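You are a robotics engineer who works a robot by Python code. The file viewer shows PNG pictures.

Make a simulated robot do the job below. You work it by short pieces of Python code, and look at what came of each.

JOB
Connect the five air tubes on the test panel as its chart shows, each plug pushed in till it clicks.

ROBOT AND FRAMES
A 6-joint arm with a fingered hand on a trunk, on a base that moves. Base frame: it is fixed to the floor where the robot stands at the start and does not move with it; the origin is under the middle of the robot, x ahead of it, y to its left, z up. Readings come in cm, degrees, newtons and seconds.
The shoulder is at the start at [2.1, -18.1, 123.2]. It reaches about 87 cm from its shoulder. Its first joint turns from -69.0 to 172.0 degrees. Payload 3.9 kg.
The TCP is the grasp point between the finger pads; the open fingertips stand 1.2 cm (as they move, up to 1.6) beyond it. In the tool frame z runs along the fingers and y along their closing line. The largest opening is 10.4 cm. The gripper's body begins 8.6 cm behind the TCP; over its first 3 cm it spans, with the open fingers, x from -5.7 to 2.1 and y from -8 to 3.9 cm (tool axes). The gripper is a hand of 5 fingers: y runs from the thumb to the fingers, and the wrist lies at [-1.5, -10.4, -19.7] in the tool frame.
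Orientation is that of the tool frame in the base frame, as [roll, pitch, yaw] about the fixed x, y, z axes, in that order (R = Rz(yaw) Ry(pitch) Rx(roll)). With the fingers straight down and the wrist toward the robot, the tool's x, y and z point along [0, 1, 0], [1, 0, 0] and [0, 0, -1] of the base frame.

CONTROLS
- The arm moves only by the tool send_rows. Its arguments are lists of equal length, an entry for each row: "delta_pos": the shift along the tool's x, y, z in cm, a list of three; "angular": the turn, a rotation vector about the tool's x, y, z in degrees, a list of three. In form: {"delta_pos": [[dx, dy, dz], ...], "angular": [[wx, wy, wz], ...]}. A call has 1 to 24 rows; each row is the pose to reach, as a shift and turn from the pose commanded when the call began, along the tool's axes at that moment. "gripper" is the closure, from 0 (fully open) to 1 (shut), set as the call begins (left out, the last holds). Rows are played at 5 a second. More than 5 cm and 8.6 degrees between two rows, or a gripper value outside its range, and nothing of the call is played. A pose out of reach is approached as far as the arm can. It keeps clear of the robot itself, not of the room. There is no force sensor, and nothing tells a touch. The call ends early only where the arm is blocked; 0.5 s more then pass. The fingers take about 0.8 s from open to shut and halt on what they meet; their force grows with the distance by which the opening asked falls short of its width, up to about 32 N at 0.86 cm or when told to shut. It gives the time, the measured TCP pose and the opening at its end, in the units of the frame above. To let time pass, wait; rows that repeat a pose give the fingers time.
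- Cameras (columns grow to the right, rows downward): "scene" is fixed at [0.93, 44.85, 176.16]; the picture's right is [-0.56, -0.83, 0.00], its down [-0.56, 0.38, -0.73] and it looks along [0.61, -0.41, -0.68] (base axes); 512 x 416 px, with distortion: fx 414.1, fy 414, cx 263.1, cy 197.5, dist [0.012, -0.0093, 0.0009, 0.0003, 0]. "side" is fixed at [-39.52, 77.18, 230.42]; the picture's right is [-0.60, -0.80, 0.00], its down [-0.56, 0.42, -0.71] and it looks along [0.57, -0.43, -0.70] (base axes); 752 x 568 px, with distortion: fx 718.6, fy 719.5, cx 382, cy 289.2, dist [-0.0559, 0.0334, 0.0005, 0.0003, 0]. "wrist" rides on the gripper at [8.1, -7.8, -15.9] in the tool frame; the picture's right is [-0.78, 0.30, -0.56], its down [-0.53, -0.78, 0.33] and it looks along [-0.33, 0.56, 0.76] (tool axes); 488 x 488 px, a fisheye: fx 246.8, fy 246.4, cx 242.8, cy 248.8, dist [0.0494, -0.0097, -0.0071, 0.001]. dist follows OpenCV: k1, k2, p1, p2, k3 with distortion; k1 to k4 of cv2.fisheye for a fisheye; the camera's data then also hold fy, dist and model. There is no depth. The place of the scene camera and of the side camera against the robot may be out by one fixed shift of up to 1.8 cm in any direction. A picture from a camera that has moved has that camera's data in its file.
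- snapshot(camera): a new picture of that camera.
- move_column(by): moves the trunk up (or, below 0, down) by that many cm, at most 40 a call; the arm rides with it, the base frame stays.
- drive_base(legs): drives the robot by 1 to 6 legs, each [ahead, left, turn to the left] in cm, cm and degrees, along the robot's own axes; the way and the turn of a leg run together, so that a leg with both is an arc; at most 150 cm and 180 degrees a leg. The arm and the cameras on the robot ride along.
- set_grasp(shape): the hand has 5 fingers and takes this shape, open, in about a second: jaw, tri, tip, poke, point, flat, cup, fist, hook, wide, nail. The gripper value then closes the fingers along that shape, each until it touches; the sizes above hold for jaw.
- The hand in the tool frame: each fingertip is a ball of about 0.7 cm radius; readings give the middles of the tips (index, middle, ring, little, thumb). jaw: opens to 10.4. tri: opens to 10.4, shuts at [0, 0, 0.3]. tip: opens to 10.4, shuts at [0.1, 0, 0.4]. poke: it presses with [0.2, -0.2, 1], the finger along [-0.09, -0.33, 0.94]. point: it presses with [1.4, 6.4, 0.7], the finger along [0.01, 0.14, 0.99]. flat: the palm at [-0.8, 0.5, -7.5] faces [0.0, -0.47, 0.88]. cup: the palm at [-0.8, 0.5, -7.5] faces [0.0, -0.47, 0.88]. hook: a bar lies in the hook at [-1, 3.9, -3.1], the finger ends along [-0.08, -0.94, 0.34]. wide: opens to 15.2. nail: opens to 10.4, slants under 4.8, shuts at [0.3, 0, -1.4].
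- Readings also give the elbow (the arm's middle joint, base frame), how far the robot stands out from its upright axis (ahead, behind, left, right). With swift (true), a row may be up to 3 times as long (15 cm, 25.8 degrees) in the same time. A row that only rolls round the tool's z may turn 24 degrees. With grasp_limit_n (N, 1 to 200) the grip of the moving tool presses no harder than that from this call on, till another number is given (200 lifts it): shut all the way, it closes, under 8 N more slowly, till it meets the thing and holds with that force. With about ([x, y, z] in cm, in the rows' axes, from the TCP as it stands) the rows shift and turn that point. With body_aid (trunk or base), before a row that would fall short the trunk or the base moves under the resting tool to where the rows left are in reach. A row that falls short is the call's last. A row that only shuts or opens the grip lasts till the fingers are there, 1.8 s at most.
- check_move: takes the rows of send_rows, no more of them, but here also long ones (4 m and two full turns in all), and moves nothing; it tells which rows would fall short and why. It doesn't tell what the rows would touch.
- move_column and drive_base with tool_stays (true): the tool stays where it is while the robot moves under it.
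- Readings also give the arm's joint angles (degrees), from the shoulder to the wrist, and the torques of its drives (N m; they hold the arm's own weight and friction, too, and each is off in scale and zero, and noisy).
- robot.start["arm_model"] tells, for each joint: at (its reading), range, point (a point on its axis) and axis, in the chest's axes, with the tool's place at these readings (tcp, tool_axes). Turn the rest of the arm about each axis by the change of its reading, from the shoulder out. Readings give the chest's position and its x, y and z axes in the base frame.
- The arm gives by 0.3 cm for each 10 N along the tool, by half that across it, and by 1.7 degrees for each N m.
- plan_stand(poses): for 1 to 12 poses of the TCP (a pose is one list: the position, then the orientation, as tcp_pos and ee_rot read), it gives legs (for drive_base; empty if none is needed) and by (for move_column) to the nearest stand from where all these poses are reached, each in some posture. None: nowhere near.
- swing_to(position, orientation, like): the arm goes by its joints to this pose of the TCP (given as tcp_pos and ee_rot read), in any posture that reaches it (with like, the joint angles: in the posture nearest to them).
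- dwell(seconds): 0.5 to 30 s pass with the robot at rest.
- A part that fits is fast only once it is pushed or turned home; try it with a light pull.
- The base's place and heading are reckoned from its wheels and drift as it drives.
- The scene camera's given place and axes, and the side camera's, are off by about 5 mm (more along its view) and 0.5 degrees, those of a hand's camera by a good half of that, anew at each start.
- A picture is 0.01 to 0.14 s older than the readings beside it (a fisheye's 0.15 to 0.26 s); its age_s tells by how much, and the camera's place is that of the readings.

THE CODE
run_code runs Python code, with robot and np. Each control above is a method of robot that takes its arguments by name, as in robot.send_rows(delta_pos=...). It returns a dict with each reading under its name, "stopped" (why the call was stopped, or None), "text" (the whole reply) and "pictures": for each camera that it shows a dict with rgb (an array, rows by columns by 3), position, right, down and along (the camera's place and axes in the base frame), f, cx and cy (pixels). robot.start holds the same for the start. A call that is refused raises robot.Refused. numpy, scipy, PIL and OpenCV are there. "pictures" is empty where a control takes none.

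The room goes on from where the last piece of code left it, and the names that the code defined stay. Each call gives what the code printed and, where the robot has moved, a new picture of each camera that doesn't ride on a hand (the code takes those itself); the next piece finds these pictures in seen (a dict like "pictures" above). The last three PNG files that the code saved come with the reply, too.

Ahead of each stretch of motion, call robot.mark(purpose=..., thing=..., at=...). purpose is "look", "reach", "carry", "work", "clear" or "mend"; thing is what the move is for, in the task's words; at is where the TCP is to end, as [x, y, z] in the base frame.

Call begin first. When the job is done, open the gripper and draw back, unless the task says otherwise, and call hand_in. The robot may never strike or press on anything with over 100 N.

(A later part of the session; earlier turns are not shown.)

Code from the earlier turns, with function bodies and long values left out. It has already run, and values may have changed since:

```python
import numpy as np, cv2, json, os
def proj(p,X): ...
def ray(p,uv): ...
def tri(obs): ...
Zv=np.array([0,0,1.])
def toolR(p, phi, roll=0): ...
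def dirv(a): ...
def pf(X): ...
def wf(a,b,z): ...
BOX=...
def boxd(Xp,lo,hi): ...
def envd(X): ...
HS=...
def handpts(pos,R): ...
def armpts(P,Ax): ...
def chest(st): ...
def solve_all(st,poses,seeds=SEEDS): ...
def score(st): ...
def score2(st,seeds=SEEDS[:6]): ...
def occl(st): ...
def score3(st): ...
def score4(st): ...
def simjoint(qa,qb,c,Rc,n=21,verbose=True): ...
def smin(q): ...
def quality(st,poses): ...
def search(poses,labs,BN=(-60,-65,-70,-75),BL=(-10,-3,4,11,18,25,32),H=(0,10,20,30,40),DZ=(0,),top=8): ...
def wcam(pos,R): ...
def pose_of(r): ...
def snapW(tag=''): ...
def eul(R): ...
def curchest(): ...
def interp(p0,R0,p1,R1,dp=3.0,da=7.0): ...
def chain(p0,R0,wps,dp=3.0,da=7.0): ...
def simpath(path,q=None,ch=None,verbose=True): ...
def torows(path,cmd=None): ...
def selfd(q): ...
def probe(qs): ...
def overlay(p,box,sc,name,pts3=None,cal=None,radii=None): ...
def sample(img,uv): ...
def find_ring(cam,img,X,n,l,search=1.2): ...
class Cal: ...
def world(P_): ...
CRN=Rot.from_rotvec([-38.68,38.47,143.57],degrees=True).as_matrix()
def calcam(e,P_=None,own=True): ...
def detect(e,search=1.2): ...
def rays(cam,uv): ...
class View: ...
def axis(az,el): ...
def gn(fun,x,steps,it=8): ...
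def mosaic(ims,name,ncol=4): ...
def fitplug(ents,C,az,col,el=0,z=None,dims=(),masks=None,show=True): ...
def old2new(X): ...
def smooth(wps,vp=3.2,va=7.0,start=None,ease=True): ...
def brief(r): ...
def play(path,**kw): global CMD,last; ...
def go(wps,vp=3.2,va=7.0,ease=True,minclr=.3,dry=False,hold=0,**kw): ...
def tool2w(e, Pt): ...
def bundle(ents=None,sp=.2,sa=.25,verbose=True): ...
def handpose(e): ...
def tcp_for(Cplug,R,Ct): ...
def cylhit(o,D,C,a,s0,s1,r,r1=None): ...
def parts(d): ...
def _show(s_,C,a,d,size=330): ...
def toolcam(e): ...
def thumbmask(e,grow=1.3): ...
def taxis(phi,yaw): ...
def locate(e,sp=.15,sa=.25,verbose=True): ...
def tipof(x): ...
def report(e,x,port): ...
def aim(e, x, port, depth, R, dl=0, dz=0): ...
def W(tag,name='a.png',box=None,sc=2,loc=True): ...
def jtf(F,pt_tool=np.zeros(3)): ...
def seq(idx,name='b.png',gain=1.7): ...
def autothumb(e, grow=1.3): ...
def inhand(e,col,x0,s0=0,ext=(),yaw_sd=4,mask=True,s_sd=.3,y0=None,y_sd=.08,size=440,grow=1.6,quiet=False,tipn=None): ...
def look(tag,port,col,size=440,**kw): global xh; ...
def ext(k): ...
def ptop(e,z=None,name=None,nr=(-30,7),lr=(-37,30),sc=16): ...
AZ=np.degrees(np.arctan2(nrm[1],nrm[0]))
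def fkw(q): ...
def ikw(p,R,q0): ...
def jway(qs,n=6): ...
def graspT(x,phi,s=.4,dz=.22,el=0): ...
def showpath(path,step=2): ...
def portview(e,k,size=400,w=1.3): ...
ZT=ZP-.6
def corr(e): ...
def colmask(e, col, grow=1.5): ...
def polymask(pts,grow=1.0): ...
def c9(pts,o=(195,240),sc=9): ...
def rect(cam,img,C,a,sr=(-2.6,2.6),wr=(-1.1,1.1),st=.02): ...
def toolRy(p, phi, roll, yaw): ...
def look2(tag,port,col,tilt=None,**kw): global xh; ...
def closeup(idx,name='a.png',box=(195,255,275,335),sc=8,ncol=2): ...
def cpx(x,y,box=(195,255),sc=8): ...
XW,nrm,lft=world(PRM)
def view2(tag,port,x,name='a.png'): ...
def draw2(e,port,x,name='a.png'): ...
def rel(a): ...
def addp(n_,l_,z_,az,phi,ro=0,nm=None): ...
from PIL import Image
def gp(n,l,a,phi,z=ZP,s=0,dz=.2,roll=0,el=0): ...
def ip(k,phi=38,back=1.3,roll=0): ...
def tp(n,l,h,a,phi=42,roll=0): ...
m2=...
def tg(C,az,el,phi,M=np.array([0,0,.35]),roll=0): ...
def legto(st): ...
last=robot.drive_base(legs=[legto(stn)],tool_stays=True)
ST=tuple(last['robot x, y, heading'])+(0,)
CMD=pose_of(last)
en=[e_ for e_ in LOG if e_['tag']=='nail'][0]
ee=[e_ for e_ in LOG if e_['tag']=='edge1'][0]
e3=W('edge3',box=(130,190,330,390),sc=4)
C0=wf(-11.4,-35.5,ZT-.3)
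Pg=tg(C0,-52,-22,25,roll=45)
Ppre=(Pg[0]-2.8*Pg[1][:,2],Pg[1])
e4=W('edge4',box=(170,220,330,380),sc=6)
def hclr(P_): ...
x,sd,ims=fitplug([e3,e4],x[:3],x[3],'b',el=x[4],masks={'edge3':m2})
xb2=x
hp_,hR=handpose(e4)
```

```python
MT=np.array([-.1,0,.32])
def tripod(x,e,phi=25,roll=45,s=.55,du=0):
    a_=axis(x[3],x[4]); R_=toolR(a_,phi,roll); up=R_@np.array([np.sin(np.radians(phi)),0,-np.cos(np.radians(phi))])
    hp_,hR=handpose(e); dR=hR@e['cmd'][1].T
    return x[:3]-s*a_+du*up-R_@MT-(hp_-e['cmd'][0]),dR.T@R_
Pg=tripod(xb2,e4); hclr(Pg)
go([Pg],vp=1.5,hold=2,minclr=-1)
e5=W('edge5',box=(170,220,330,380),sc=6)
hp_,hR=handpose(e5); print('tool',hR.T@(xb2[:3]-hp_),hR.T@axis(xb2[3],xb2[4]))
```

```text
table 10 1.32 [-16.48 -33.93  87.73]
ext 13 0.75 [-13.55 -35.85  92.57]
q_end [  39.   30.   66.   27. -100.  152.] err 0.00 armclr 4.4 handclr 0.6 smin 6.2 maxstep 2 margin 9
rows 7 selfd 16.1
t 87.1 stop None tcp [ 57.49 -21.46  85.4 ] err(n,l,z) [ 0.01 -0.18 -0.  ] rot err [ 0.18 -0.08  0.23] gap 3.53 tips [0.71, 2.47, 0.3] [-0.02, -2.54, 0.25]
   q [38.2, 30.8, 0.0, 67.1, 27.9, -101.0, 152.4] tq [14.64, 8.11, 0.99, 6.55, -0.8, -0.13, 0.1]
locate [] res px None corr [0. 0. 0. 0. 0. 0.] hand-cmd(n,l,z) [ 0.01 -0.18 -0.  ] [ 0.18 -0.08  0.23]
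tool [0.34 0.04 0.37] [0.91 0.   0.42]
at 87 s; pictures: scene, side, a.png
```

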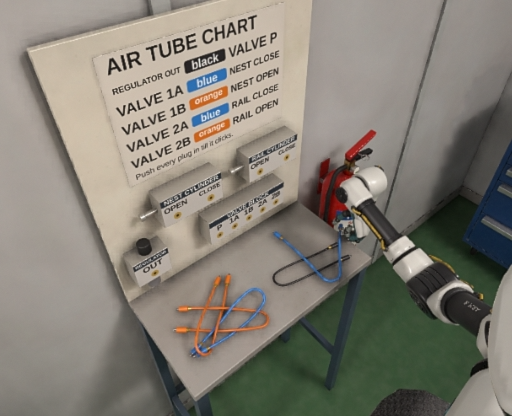

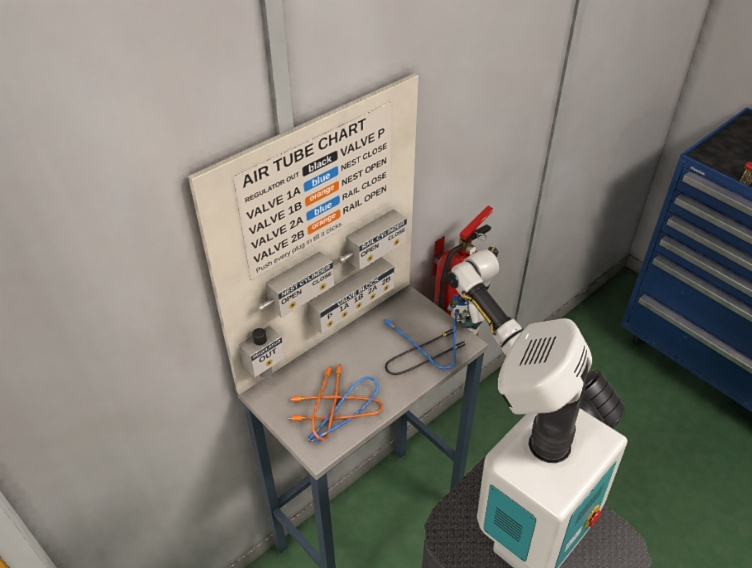

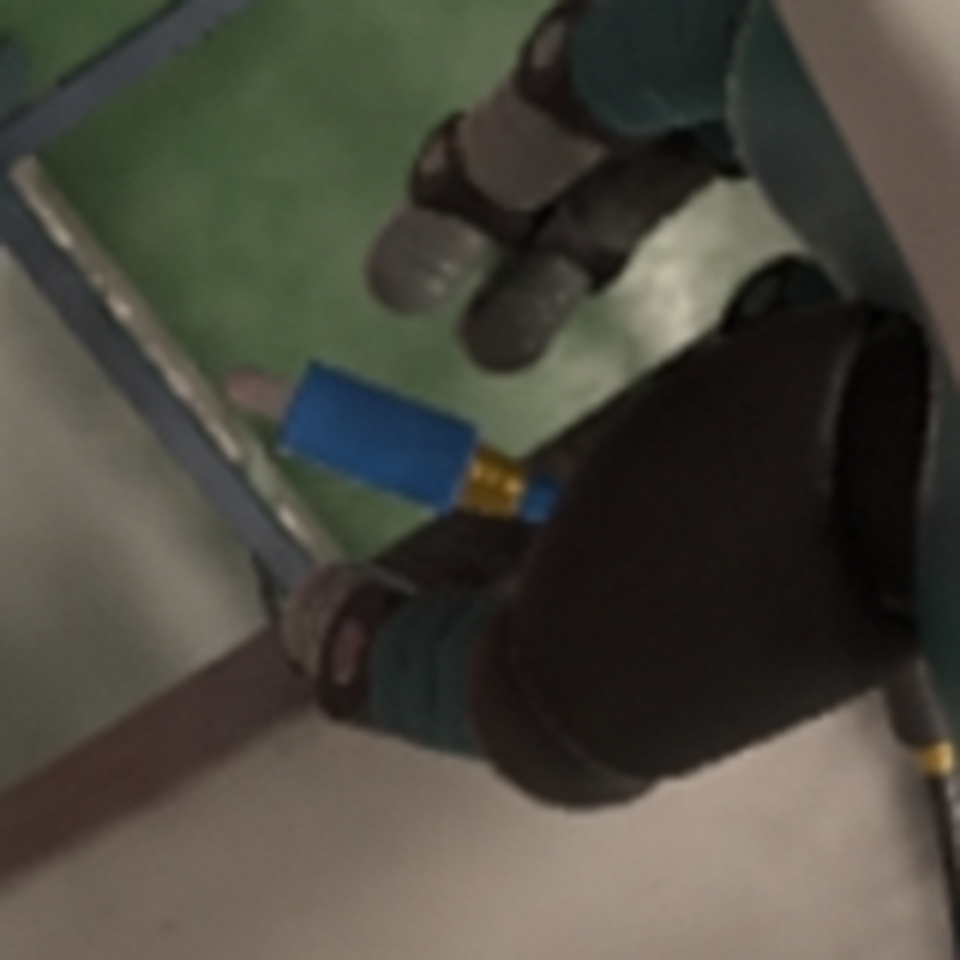

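```python
x,sd,ims=fitplug([e3,e4,e5],xb2[:3],xb2[3],'b',el=xb2[4],masks={'edge3':m2}); print('tool',hR.T@(x[:3]-hp_),hR.T@axis(x[3],x[4]))
play([CMD]*5,gripper=1.0,grasp_limit_n=16); print(last['fingertips'])
e6=W('tri1',box=(190,250,310,370),sc=8)
```

```text
tool [ 0.4  -0.01  0.39] [ 0.91 -0.    0.41]
t 90.0 stop None tcp [ 57.49 -21.44  85.4 ] err(n,l,z) [ 0.01 -0.16 -0.  ] rot err [ 0.18 -0.08  0.23] gap 0.42 tips [0.7, 0.58, 0.32] [0.06, -0.08, -0.01]
   q [38.2, 30.7, 0.0, 67.1, 27.9, -101.0, 152.5] tq [14.85, 8.18, 0.79, 6.13, -0.84, -0.04, 0.13]
[[0.7, 0.58, 0.32], [-0.92, 0.37, 0.12], [-2.45, -0.59, -6.53], [-3.68, -0.62, -7.02], [0.06, -0.08, -0.01]]
locate [] res px None corr [0. 0. 0. 0. 0. 0.] hand-cmd(n,l,z) [ 0.01 -0.16 -0.  ] [ 0.18 -0.08  0.23]
at 90 s; pictures: scene, side, a.png
```

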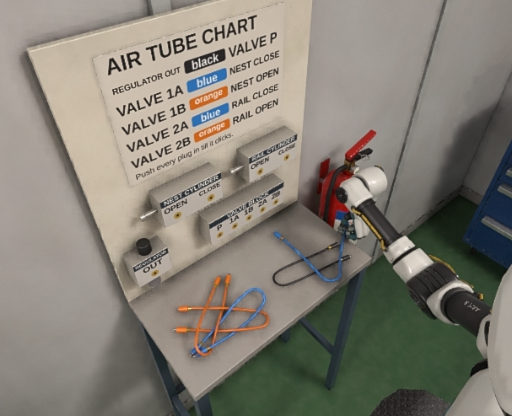

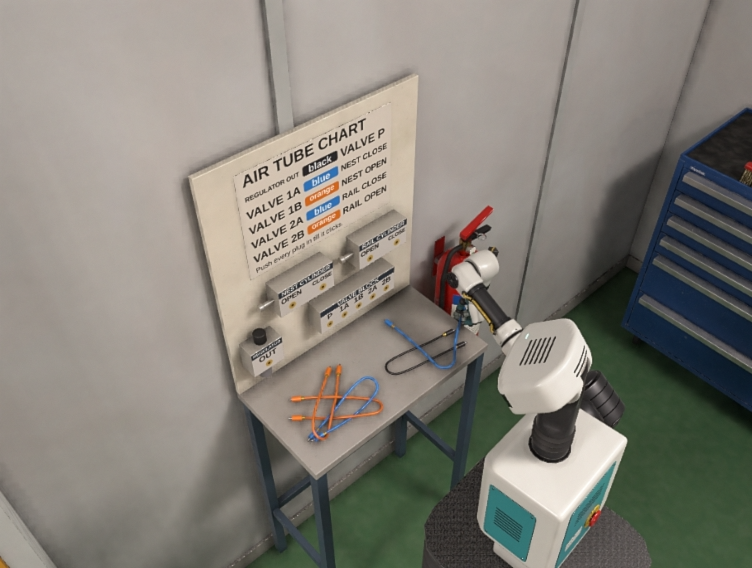

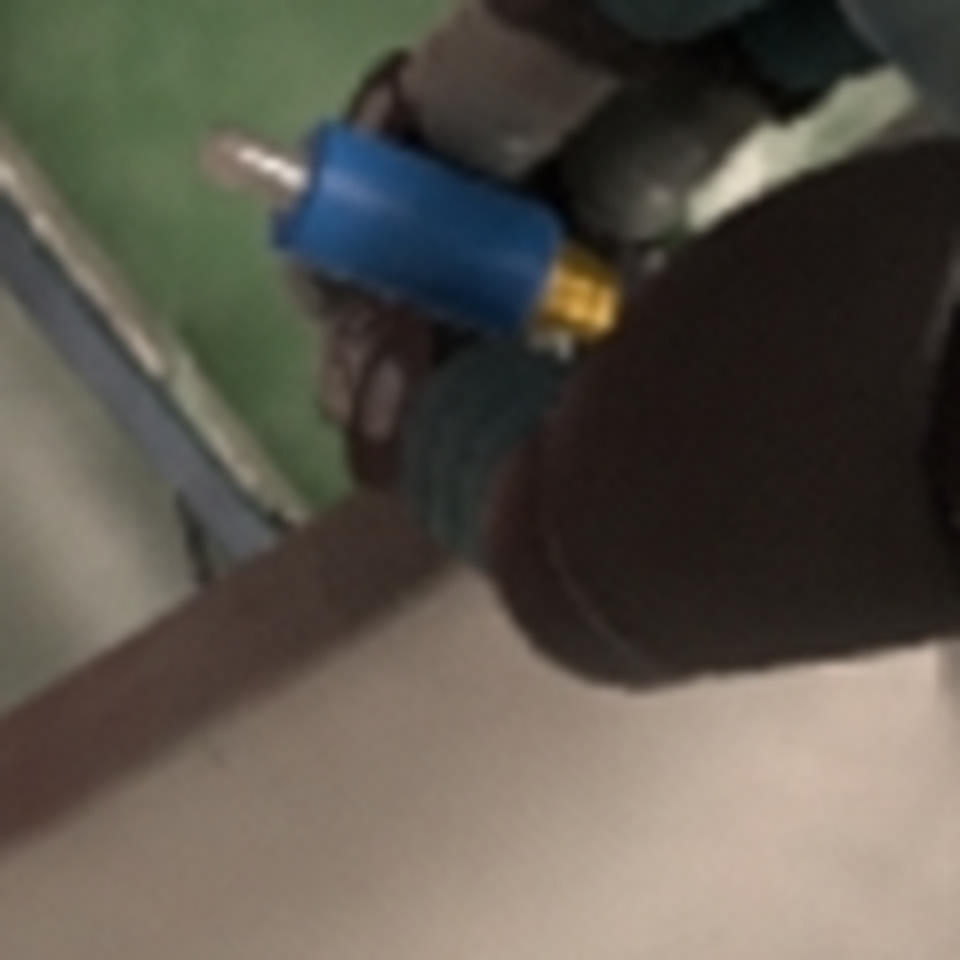

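```python
tc=dict(toolcam(e6))
hp_,hR=handpose(e6)
x,sd,ims=fitplug([e6],hp_+hR@np.array([1.2,-.3,-1.3]),xb2[3],'b',el=xb2[4]+10)
x,sd,ims=fitplug([e6],x[:3],x[3],'b',el=x[4])
print('tool',hR.T@(x[:3]-hp_),hR.T@axis(x[3],x[4]),sd); mosaic(ims,'a.png')
s=seen['scene']['rgb']; Image.fromarray(s[190:270,310:400]).resize((900,800),Image.BICUBIC).save('c.png')
```

```text
tool [ 1.03  0.41 -1.48] [ 0.94 -0.01  0.34] [0.   0.01 0.02 0.14 0.34]
at 90 s; pictures: a.png, c.png
```

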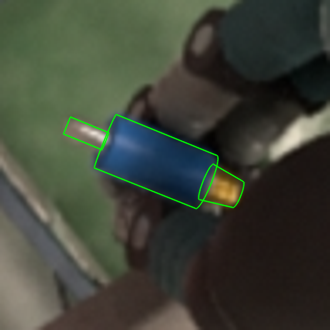

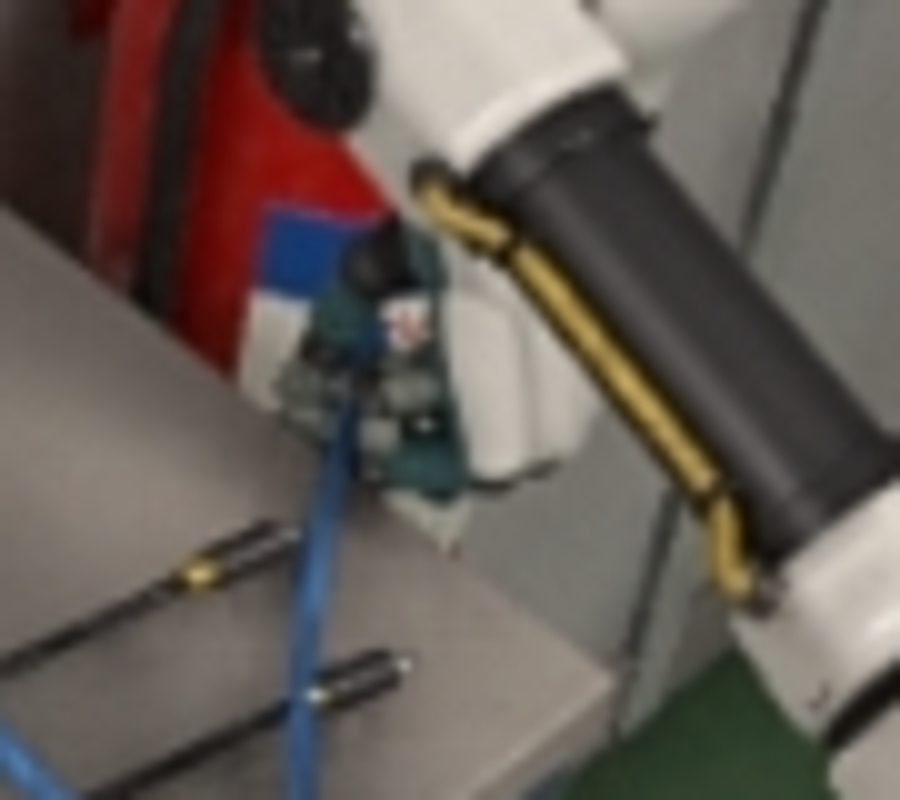

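```python
robot.mark(purpose='mend',thing='blue tube plug (regrip with the nails)',at=[float(v) for v in CMD[0]])
play([CMD]*2,gripper=.64,grasp_limit_n=200)
Rn=toolR(axis(xb2[3],xb2[4]),20,45); Pn=(CMD[0]-2.6*CMD[1][:,2],Rn)
go([Pn],vp=2,minclr=-1)
last=robot.set_grasp(shape='nail'); brief(last)
play([CMD]*5,gripper=.78); print(last['fingertips'])
e7=W('nail1',box=(170,220,330,380),sc=6)
```

```text
t 91.9 stop None tcp [ 57.49 -21.46  85.41] err(n,l,z) [ 0.01 -0.18  0.01] rot err [ 0.18 -0.08  0.23] gap 3.77 tips [0.82, 2.47, 0.41] [-0.04, -2.61, 0.3]
   q [38.2, 30.8, 0.0, 67.1, 27.9, -101.0, 152.4] tq [15.23, 8.35, 0.83, 6.23, -0.73, -0.11, 0.11]
q_end [  38.   35.   69.   35. -105.  150.] err 0.00 armclr 4.7 handclr 0.7 smin 6.3 maxstep 3 margin 10
rows 4 selfd 16.1
t 93.0 stop None tcp [ 55.94 -22.17  87.4 ] err(n,l,z) [ 0.03 -0.13  0.07] rot err [-0.07 -0.28 -0.07] gap 3.77 tips [0.78, 2.52, 0.37] [-0.04, -2.61, 0.3]
   q [37.0, 34.9, 0.0, 71.0, 35.5, -105.5, 151.3] tq [13.99, 9.15, 0.63, 5.82, -0.66, -0.18, 0.11]
t 93.9 stop None tcp [ 55.93 -22.18  87.37] err(n,l,z) [ 0.02 -0.14  0.04] rot err [-0.07 -0.28 -0.17] gap 9.85 tips [0.1, 5.8, 0.31] [0.03, -5.92, 0.17]
   q [37.0, 34.9, 0.0, 70.9, 35.5, -105.5, 151.3] tq [14.58, 8.97, 1.04, 5.96, -0.71, -0.05, 0.12]
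t 96.5 stop None tcp [ 55.93 -22.18  87.37] err(n,l,z) [ 0.02 -0.14  0.04] rot err [-0.07 -0.28 -0.17] gap 2.31 tips [0.27, 1.87, -1.41] [0.26, -1.85, -1.54]
   q [37.0, 34.9, 0.0, 70.9, 35.4, -105.5, 151.3] tq [14.24, 9.37, 0.77, 5.95, -0.68, -0.1, 0.11]
[[0.27, 1.87, -1.41], [-0.85, -0.43, -4.74], [-2.53, -0.63, -5.5], [-3.55, -0.85, -6.23], [0.26, -1.85, -1.54]]
locate [] res px None corr [0. 0. 0. 0. 0. 0.] hand-cmd(n,l,z) [ 0.02 -0.14  0.04] [-0.07 -0.28 -0.17]
at 97 s; pictures: scene, side, a.png
```

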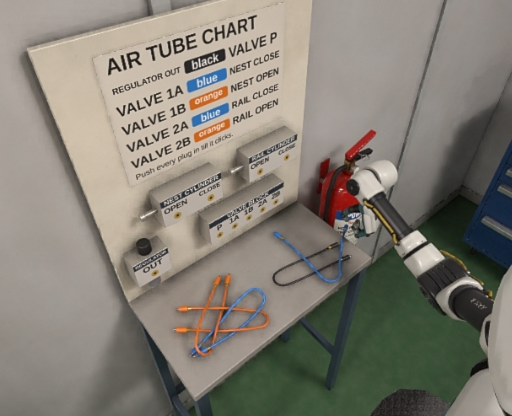

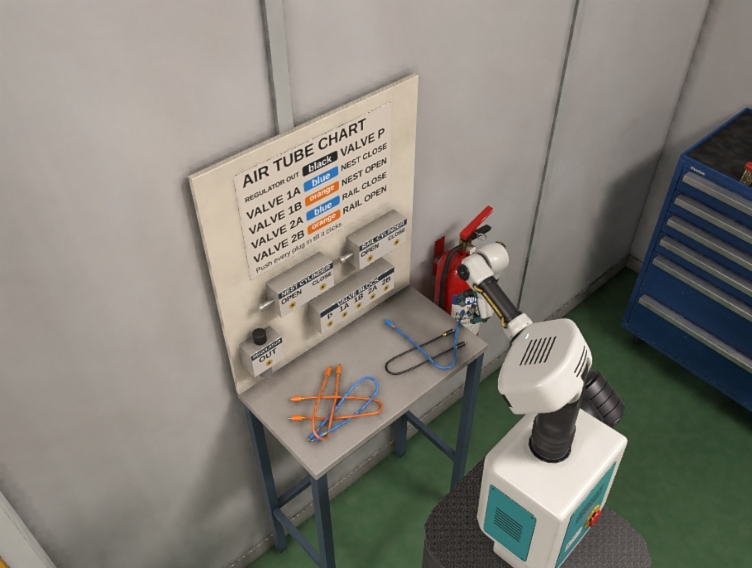

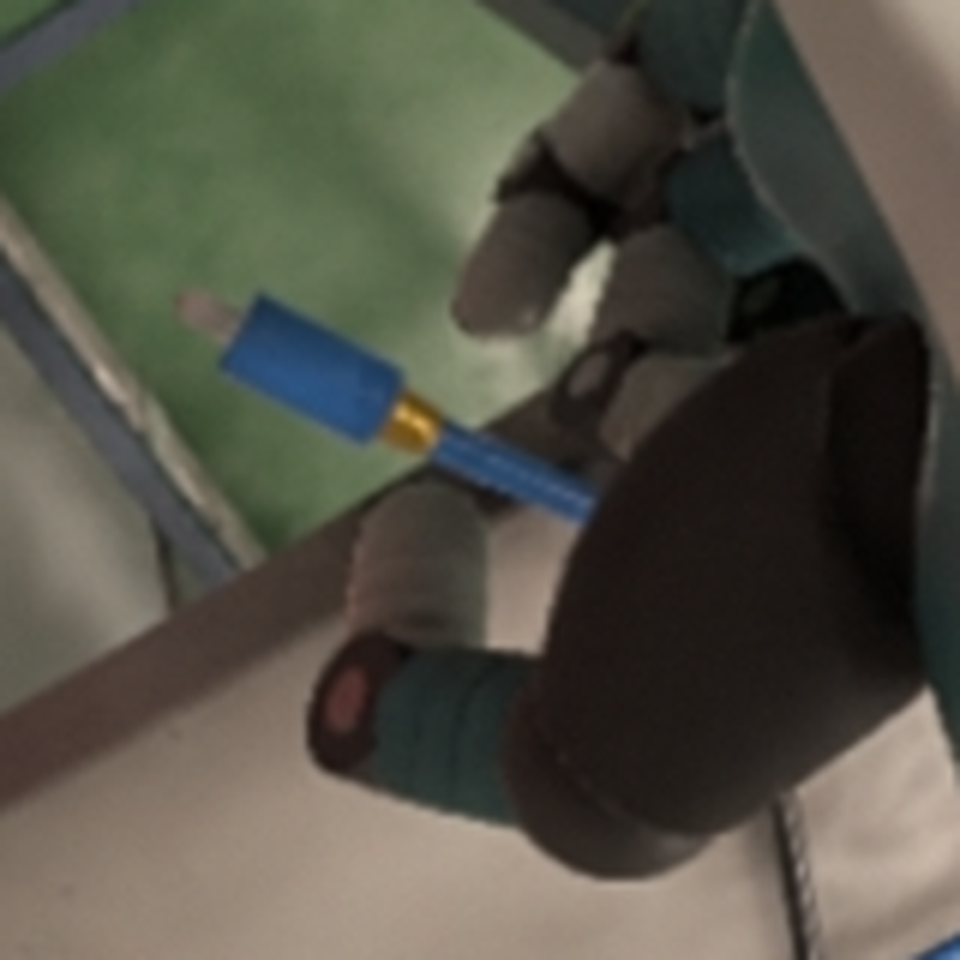

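```python
eS=ext('S'); eD=ext('D')
x,sd,ims=fitplug([e7],xb2[:3]+[0,-.5,.5],xb2[3]-8,'b',el=-10)
x,sd,ims=fitplug([e7],x[:3],x[3],'b',el=x[4])
print(pf(x[:3])-[0,0,ZT],x[3]-AZ,x[4],sd); hp_,hR=handpose(e7); print('tool',hR.T@(x[:3]-hp_),hR.T@axis(x[3],x[4])); xb2=x
mosaic(ims,'a.png')
s=eS['rgb']; im=cv2.resize(s[190:270,310:400],None,fx=10,fy=10,interpolation=cv2.INTER_CUBIC)
for t_ in (-1.2,0,1.2,2.1):
    u=(proj(calcam(eS),x[:3]+t_*axis(x[3],x[4]))[0]-[310,190]+.5)*10; cv2.circle(im,tuple(int(v) for v in u),3,(0,255,0),1)
Image.fromarray(im).save('c.png')
```

```text
[-12.59 -39.38   4.67] -71.50850795382225 9.309386336085746 [0.01 0.02 0.04 0.19 0.49]
tool [ 3.28 -2.1  -3.  ] [ 0.97 -0.09 -0.22]
at 97 s; pictures: a.png, c.png
```

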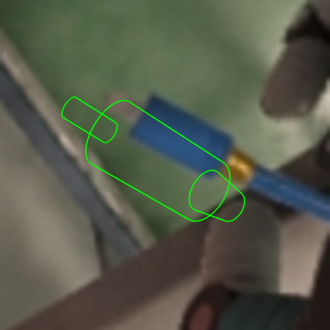

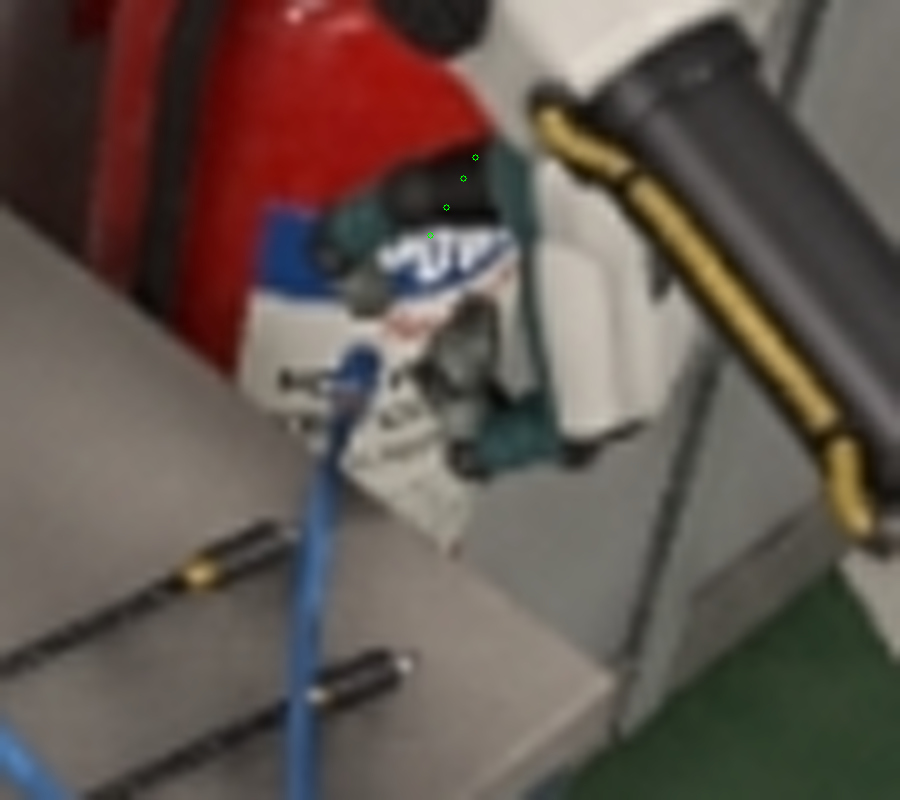

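```python
def px(x,y,box,sc): return np.array([box[0]+x/sc-.5,box[1]+y/sc-.5])
B7=(170,220); un,ur=px(240,332,B7,6),px(385,408,B7,6)
Xc,r_=tri([(calcam(e7),(un+ur)/2),(calcam(eS),px(357,378,(310,190),10))]); print(pf(Xc)-[0,0,ZT],r_)
def initplug(e,un,ur,dist,el=None):
    cam=calcam(e); dn,dr=ray(cam,un),ray(cam,ur); c=cam['position']; Xn,Xr=c+dist*dn,c+dist*dr
    if el is not None:
        m=(dn+dr)/2; m/=np.linalg.norm(m); w=(Xn-Xr)/np.linalg.norm(Xn-Xr); ts=np.radians(np.arange(-60,60,.5)); A_=np.cos(ts)[:,None]*w+np.sin(ts)[:,None]*m
        a_=A_[np.argmin(np.abs(A_[:,2]-np.sin(np.radians(el))))]
    else: a_=(Xn-Xr)/np.linalg.norm(Xn-Xr)
    return np.r_[(Xn+Xr)/2,np.degrees(np.arctan2(a_[1],a_[0])),np.degrees(np.arcsin(a_[2]))]
x0=initplug(e7,un,ur,np.linalg.norm(Xc-calcam(e7)['position']),el=-18); print(pf(x0[:3])-[0,0,ZT],x0[3]-AZ,x0[4])
x,sd,ims=fitplug([e7],x0[:3],x0[3],'b',el=x0[4])
print(pf(x[:3])-[0,0,ZT],x[3]-AZ,x[4],sd); print('tool',hR.T@(x[:3]-hp_),hR.T@axis(x[3],x[4])); xb2=x; mosaic(ims,'a.png')
```

```text
[-12.61 -36.63  -0.91] [array([-0.6,  0.8]), array([0.2, 0.1])]
[-12.69 -36.67  -0.91] -58.35792753091587 -17.921746793071023
[-12.7  -36.65  -0.91] -57.96201450344565 -19.490035494284776 [0.   0.01 0.01 0.14 0.36]
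tool [1.08 1.05 1.88] [0.95 0.08 0.3 ]
at 97 s; pictures: a.png
```

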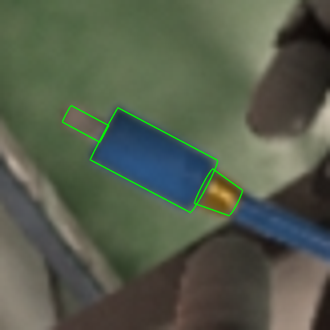

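```python
MN=np.array([.28,0,-1.46])
def pinchpose(x,e,M,phi=20,roll=0,s=.5,du=.2):
    a_=axis(x[3],x[4]); R_=toolR(a_,phi,roll); up=R_@np.array([np.sin(np.radians(phi)),0,-np.cos(np.radians(phi))])
    hp_,hR=handpose(e); dR=hR@e['cmd'][1].T
    return x[:3]-s*a_+du*up-R_@M-(hp_-e['cmd'][0]),dR.T@R_
Pg=pinchpose(xb2,e7,MN,20,45); hclr(Pg)
go([(Pg[0]-1.5*Pg[1][:,2],Pg[1]),Pg],vp=1.5,hold=2,minclr=-1)
e8=W('nail2',box=(170,220,330,380),sc=6)
hp_,hR=handpose(e8); print('tool',hR.T@(xb2[:3]-hp_),hR.T@axis(xb2[3],xb2[4]))
x,sd,ims=fitplug([e7,e8],xb2[:3],xb2[3],'b',el=xb2[4]); print('tool',hR.T@(x[:3]-hp_),hR.T@axis(x[3],x[4])); mosaic(ims,'b.png')
```

```text
table 9 1.13 [-17.64 -32.83  88.1 ]
ext 13 0.21 [-13.67 -36.72  91.57]
q_end [  41.   31.   60.   31. -100.  152.] err 0.00 armclr 3.2 handclr 0.2 smin 5.8 maxstep 3 margin 10
rows 7 selfd 16.1
t 98.0 stop None tcp [ 57.21 -21.8   84.48] err(n,l,z) [ 0.02 -0.16  0.06] rot err [-0.03 -0.15  0.05] gap 2.31 tips [0.27, 1.87, -1.41] [0.26, -1.85, -1.54]
   q [40.2, 31.6, 0.0, 62.0, 31.8, -100.9, 152.8] tq [14.54, 8.98, 0.97, 6.4, -0.76, -0.08, 0.16]
locate [] res px None corr [0. 0. 0. 0. 0. 0.] hand-cmd(n,l,z) [ 0.02 -0.16  0.06] [-0.03 -0.15  0.05]
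tool [ 0.66  0.02 -1.09] [0.94 0.   0.34]
tool [ 0.77 -0.1  -1.32] [ 0.95 -0.01  0.3 ]
at 98 s; pictures: scene, side, a.png, b.png
```

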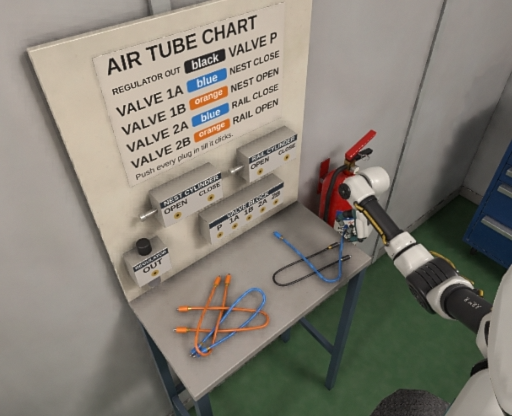

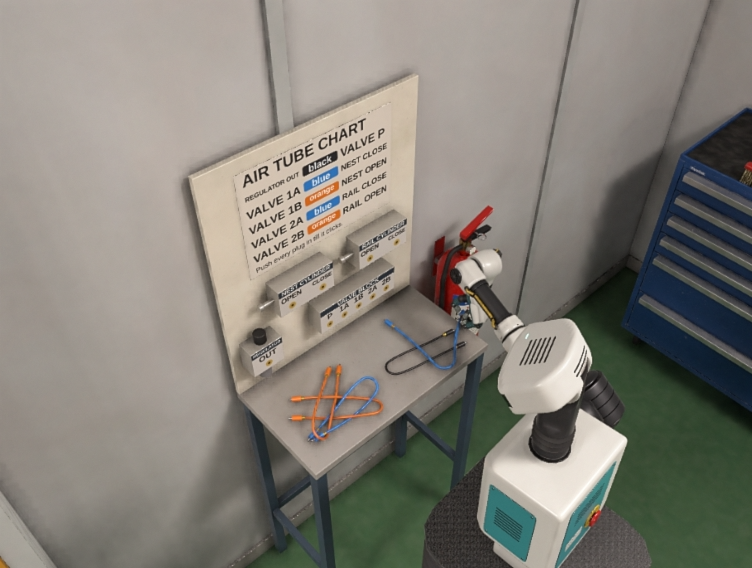

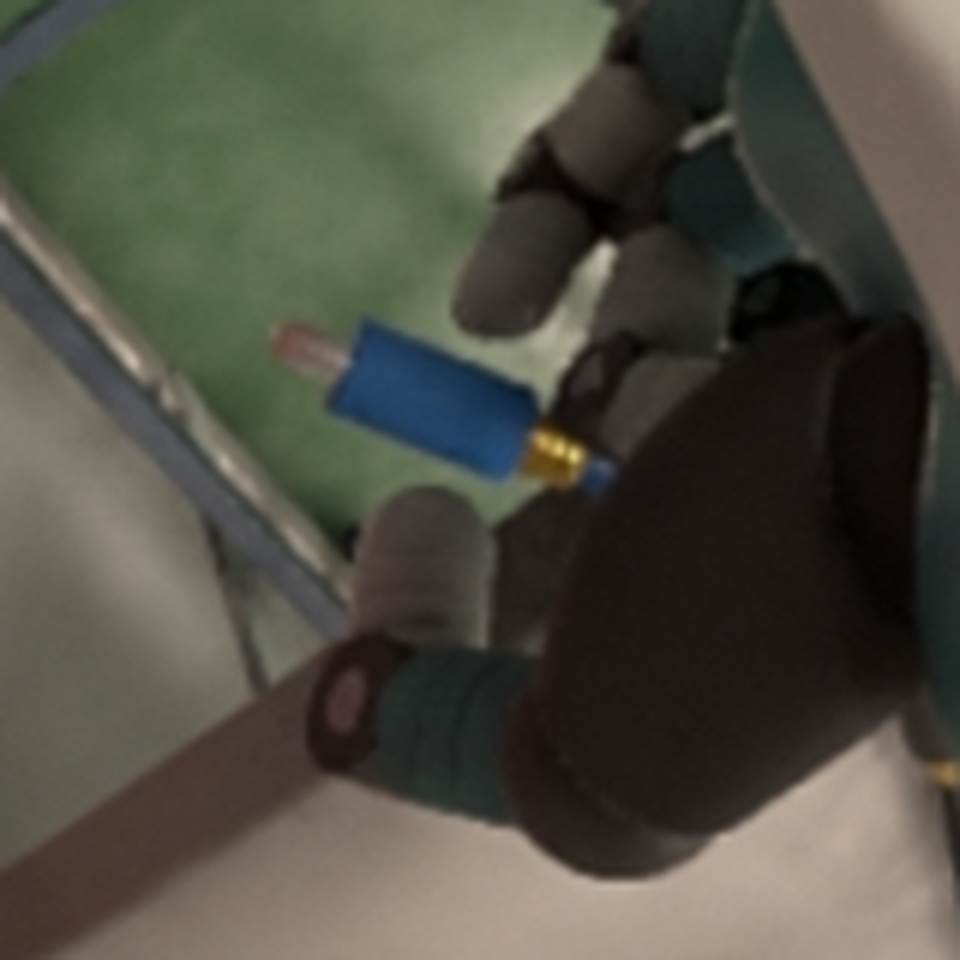

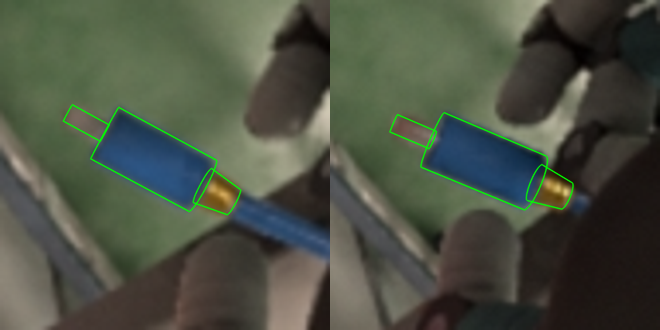

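```python
P_=(CMD[0]-.12*CMD[1][:,2],CMD[1]); play([P_])
play([CMD],gripper=1.0,grasp_limit_n=5); ea=snapW('nail5')
play([CMD]*3); eb=snapW('nail5b')
def crop(e,box=(200,250,290,330),sc=5): return cv2.resize(e['rgb'][box[1]:box[3],box[0]:box[2]],None,fx=sc,fy=sc,interpolation=cv2.INTER_CUBIC)
mosaic([crop(e8),crop(ea),crop(eb)],'a.png')
```

```text
t 98.5 stop None tcp [ 57.18 -21.8   84.64] err(n,l,z) [ 0.07 -0.12  0.13] rot err [-0.12 -0.19  0.15] gap 2.31 tips [0.27, 1.87, -1.41] [0.26, -1.85, -1.54]
   q [39.9, 31.8, 0.0, 62.5, 32.0, -101.1, 153.0] tq [14.6, 8.94, 0.85, 6.37, -0.63, -0.13, 0.15]
t 100.0 stop None tcp [ 57.17 -21.77  84.62] err(n,l,z) [ 0.06 -0.09  0.11] rot err [-0.03 -0.15  0.05] gap 0.78 tips [0.43, 1.04, -1.43] [0.36, -1.33, -1.54]
   q [39.9, 31.8, 0.0, 62.4, 32.0, -101.1, 153.0] tq [15.11, 8.22, 0.88, 6.12, -0.75, -0.09, 0.12]
t 100.8 stop None tcp [ 57.17 -21.78  84.62] err(n,l,z) [ 0.06 -0.1   0.11] rot err [-0.03 -0.15  0.05] gap 0.75 tips [0.43, 1.04, -1.43] [0.36, -1.33, -1.54]
   q [39.9, 31.8, 0.0, 62.4, 32.0, -101.1, 153.0] tq [15.11, 8.6, 0.72, 5.93, -0.74, -0.08, 0.12]
at 101 s; pictures: scene, side, a.png
```

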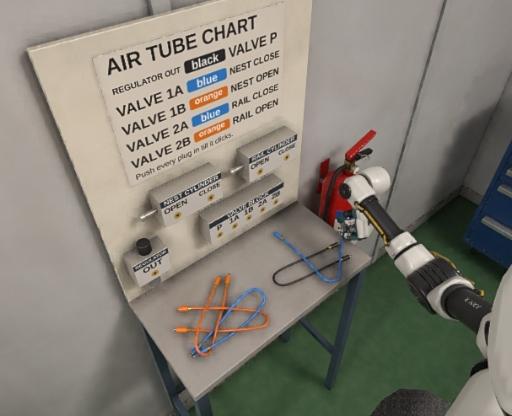

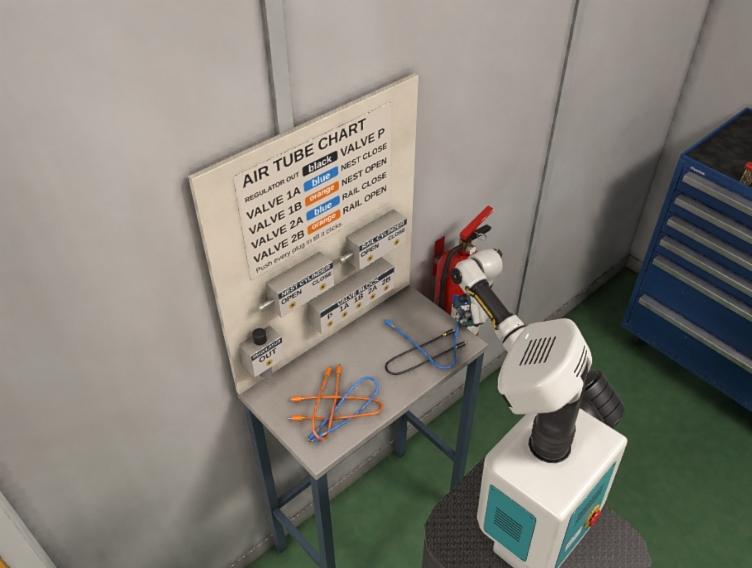

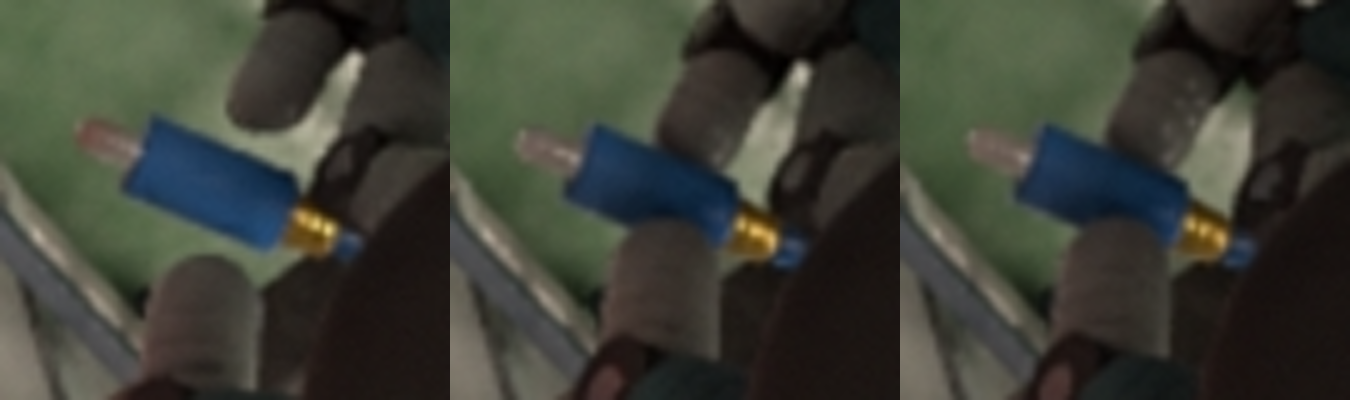

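```python
play([CMD]*3,gripper=1.0,grasp_limit_n=12); ec=snapW('nail12')
play([CMD]*3,gripper=1.0,grasp_limit_n=22); ed=snapW('nail22')
play([CMD]*4); ee_=snapW('nail22b')
mosaic([crop(eb),crop(ec),crop(ed),crop(ee_)],'a.png',ncol=2)
```

```text
t 101.5 stop None tcp [ 57.17 -21.78  84.62] err(n,l,z) [ 0.06 -0.1   0.11] rot err [-0.03 -0.15  0.05] gap 0.55 tips [0.35, 0.88, -1.3] [0.36, -1.33, -1.54]
   q [39.9, 31.8, 0.0, 62.4, 32.0, -101.1, 153.0] tq [15.27, 8.61, 0.84, 5.95, -0.73, -0.11, 0.09]
t 102.2 stop None tcp [ 57.17 -21.79  84.62] err(n,l,z) [ 0.06 -0.11  0.11] rot err [-0.03 -0.15  0.05] gap 0.52 tips [0.42, 0.8, -1.3] [0.26, -1.28, -1.46]
   q [39.9, 31.8, 0.0, 62.4, 32.0, -101.1, 153.0] tq [14.88, 8.39, 0.79, 6.2, -0.72, -0.09, 0.12]
t 103.1 stop None tcp [ 57.17 -21.79  84.62] err(n,l,z) [ 0.06 -0.11  0.11] rot err [-0.03 -0.15  0.05] gap 0.52 tips [0.42, 0.8, -1.3] [0.26, -1.28, -1.46]
   q [39.9, 31.8, 0.0, 62.4, 32.0, -101.1, 153.0] tq [14.85, 8.49, 0.95, 6.16, -0.71, -0.11, 0.11]
at 103 s; pictures: scene, side, a.png
```

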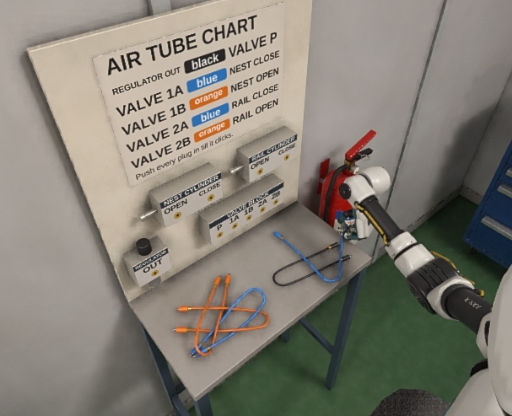

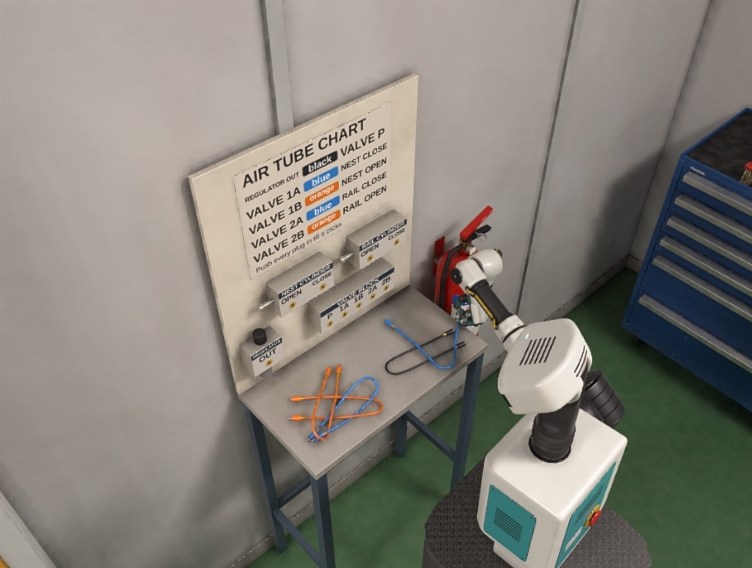

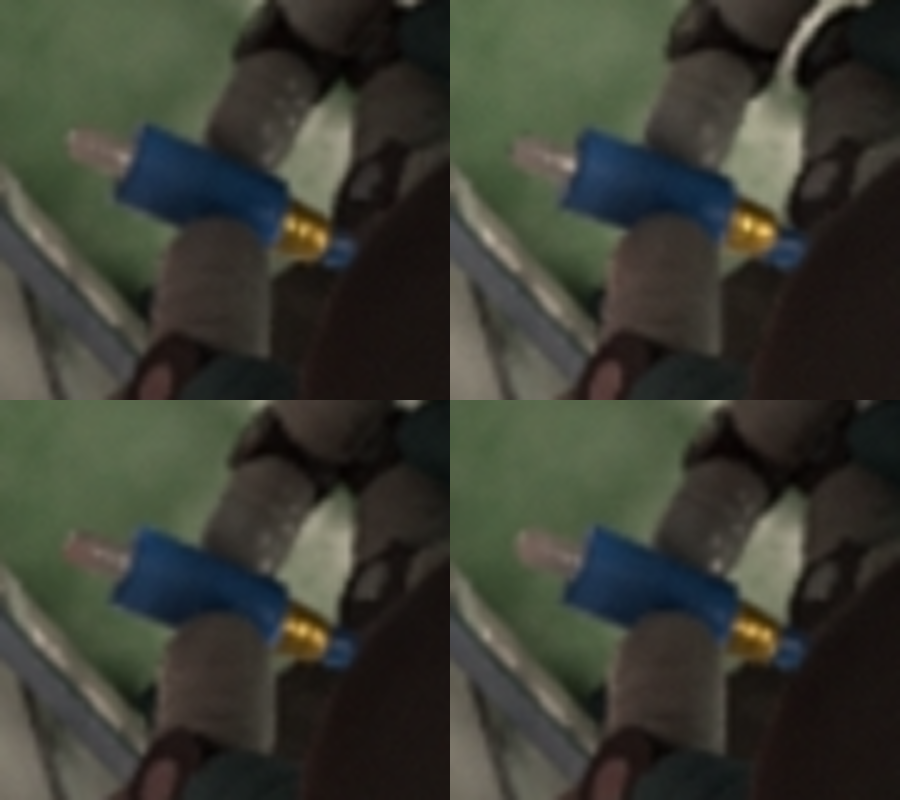

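```python
import itertools
CUBE=np.array([HS[0,:3]+CRN@(1.9*np.array(c)) for c in itertools.product((-1,-.5,0,.5,1),repeat=3)])
def camclr(P_):
    Xp=pf(P_[0]+CUBE@P_[1].T); d={k:boxd(Xp,*b).min() for k,b in BOX.items()}; k=min(d,key=d.get); return k,round(d[k],2)
mk=polymask([(200+x/5,250+(y-400)/5) for x,y in [(160,660),(175,625),(210,610),(250,625),(275,650),(280,760),(160,760)]],1.0)|polymask([(200+x/5,250+(y-400)/5) for x,y in [(350,690),(380,610),(450,540),(450,800),(310,800)]],1.0)
xh,ims=inhand(ee_,'b',np.array([.8,-.2,-1.2,17,0.]),s0=.5,mask=mk); mosaic(ims,'a.png')
def portpose(k,x,gap,roll,phi=None,dl=0,dz=0):
    R_=toolRy(nrm,x[3] if phi is None else phi,roll,x[4]); return XW[k]-gap*nrm+dl*lft+dz*Zv-R_@tipof(x),R_
for roll in (70,80,90,100):
  for ph in (16,20):
    P_=portpose('2A',xh,-.9,roll,ph); sc,q=quality(ST,[P_]); print(roll,ph,camclr(P_),sc.round(),q.round())
```

```text
nail22b C [ 0.77 -0.23 -1.18] phi 17.7 yaw -0.7 s 0.47 off [-0.02  0.02  0.05] tip [ 2.77 -0.26 -0.55] rms 0.89
70 16 ('rail', np.float64(-0.67)) [14.] [[ 61.  19.   0.  48.  43. -98. 102.]]
70 20 ('rail', np.float64(-0.59)) [18.] [[ 57.  19.   0.  56.  44. -97. 108.]]
80 16 ('panel', np.float64(-0.35)) [12.] [[ 63.  21.   0.  40.  53. -95. 100.]]
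80 20 ('panel', np.float64(0.98)) [18.] [[ 58.  21.   0.  51.  55. -94. 107.]]
90 16 ('panel', np.float64(-0.13)) [-50.] [[ 74.  22.   0.  16.  60. -91.  89.]]
90 20 ('panel', np.float64(1.09)) [12.] [[ 60.  23.   0.  42.  65. -92. 103.]]
100 16 ('panel', np.float64(-0.01)) [-50.] [[ 85.  23.   0.   1.  63. -90.  75.]]
100 20 ('panel', np.float64(1.15)) [-50.] [[ 70.  24.   0.  18.  71. -90.  91.]]
at 103 s; pictures: a.png
```

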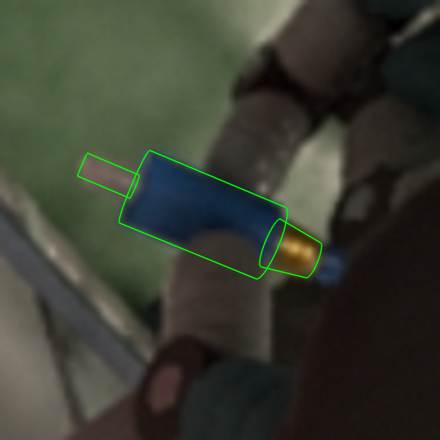

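```python
Ppre=portpose('2A',xh,3.0,80,19)
def plugpose(n,l,h,az,el,roll,x,phi=None):
    R_=toolRy(axis(rel(az),el),x[3] if phi is None else phi,roll,x[4]); return wf(n,l,ZT+h)-R_@x[:3],R_
wps=[plugpose(-13,-35.5,3,-50,-10,45,xh),plugpose(-11,-28,8,-30,0,58,xh),plugpose(-7.5,-19,11,-8,0,75,xh),Ppre]
path=go(wps,dry=True,vp=2.6); print([camclr(p_) for p_ in path[::3]])
robot.mark(purpose='carry',thing='blue tube plug to VALVE 2A',at=[float(v) for v in portpose('2A',xh,-.9,80,19)[0]])
go(wps,vp=2.6,hold=2,minclr=-.1)
e=snapW('pre2A_n'); e['cmd']=(CMD[0].copy(),CMD[1].copy()); eS=ext('S')
Image.fromarray(e['rgb']).resize((976,976),Image.BICUBIC).save('a.png'); Image.fromarray(eS['rgb'][160:250,230:330]).resize((1000,900),Image.BICUBIC).save('b.png')
```

```text
q_end [ 46.  25.  70.  61. -98. 115.] err 0.00 armclr 3.9 handclr 0.5 smin 6.1 maxstep 7 margin 13
rows 14 selfd 14.3
[('ext', np.float64(0.38)), ('ext', np.float64(4.94)), ('ext', np.float64(7.41)), ('ext', np.float64(7.03)), ('rail', np.float64(2.98))]
q_end [ 46.  25.  70.  61. -98. 115.] err 0.00 armclr 3.9 handclr 0.5 smin 6.1 maxstep 7 margin 13
rows 16 selfd 14.3
t 106.4 stop None tcp [61.71  1.28 96.92] err(n,l,z) [-0.03 -0.11 -0.04] rot err [ 0.06 -0.09  0.05] gap 0.52 tips [0.46, 0.92, -1.31] [0.24, -1.25, -1.61]
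   q [45.6, 25.1, 0.0, 71.6, 61.5, -98.0, 116.0] tq [17.56, 4.82, 0.81, 6.53, -0.03, 0.25, 0.19]
at 106 s; pictures: scene, side, a.png, b.png
```

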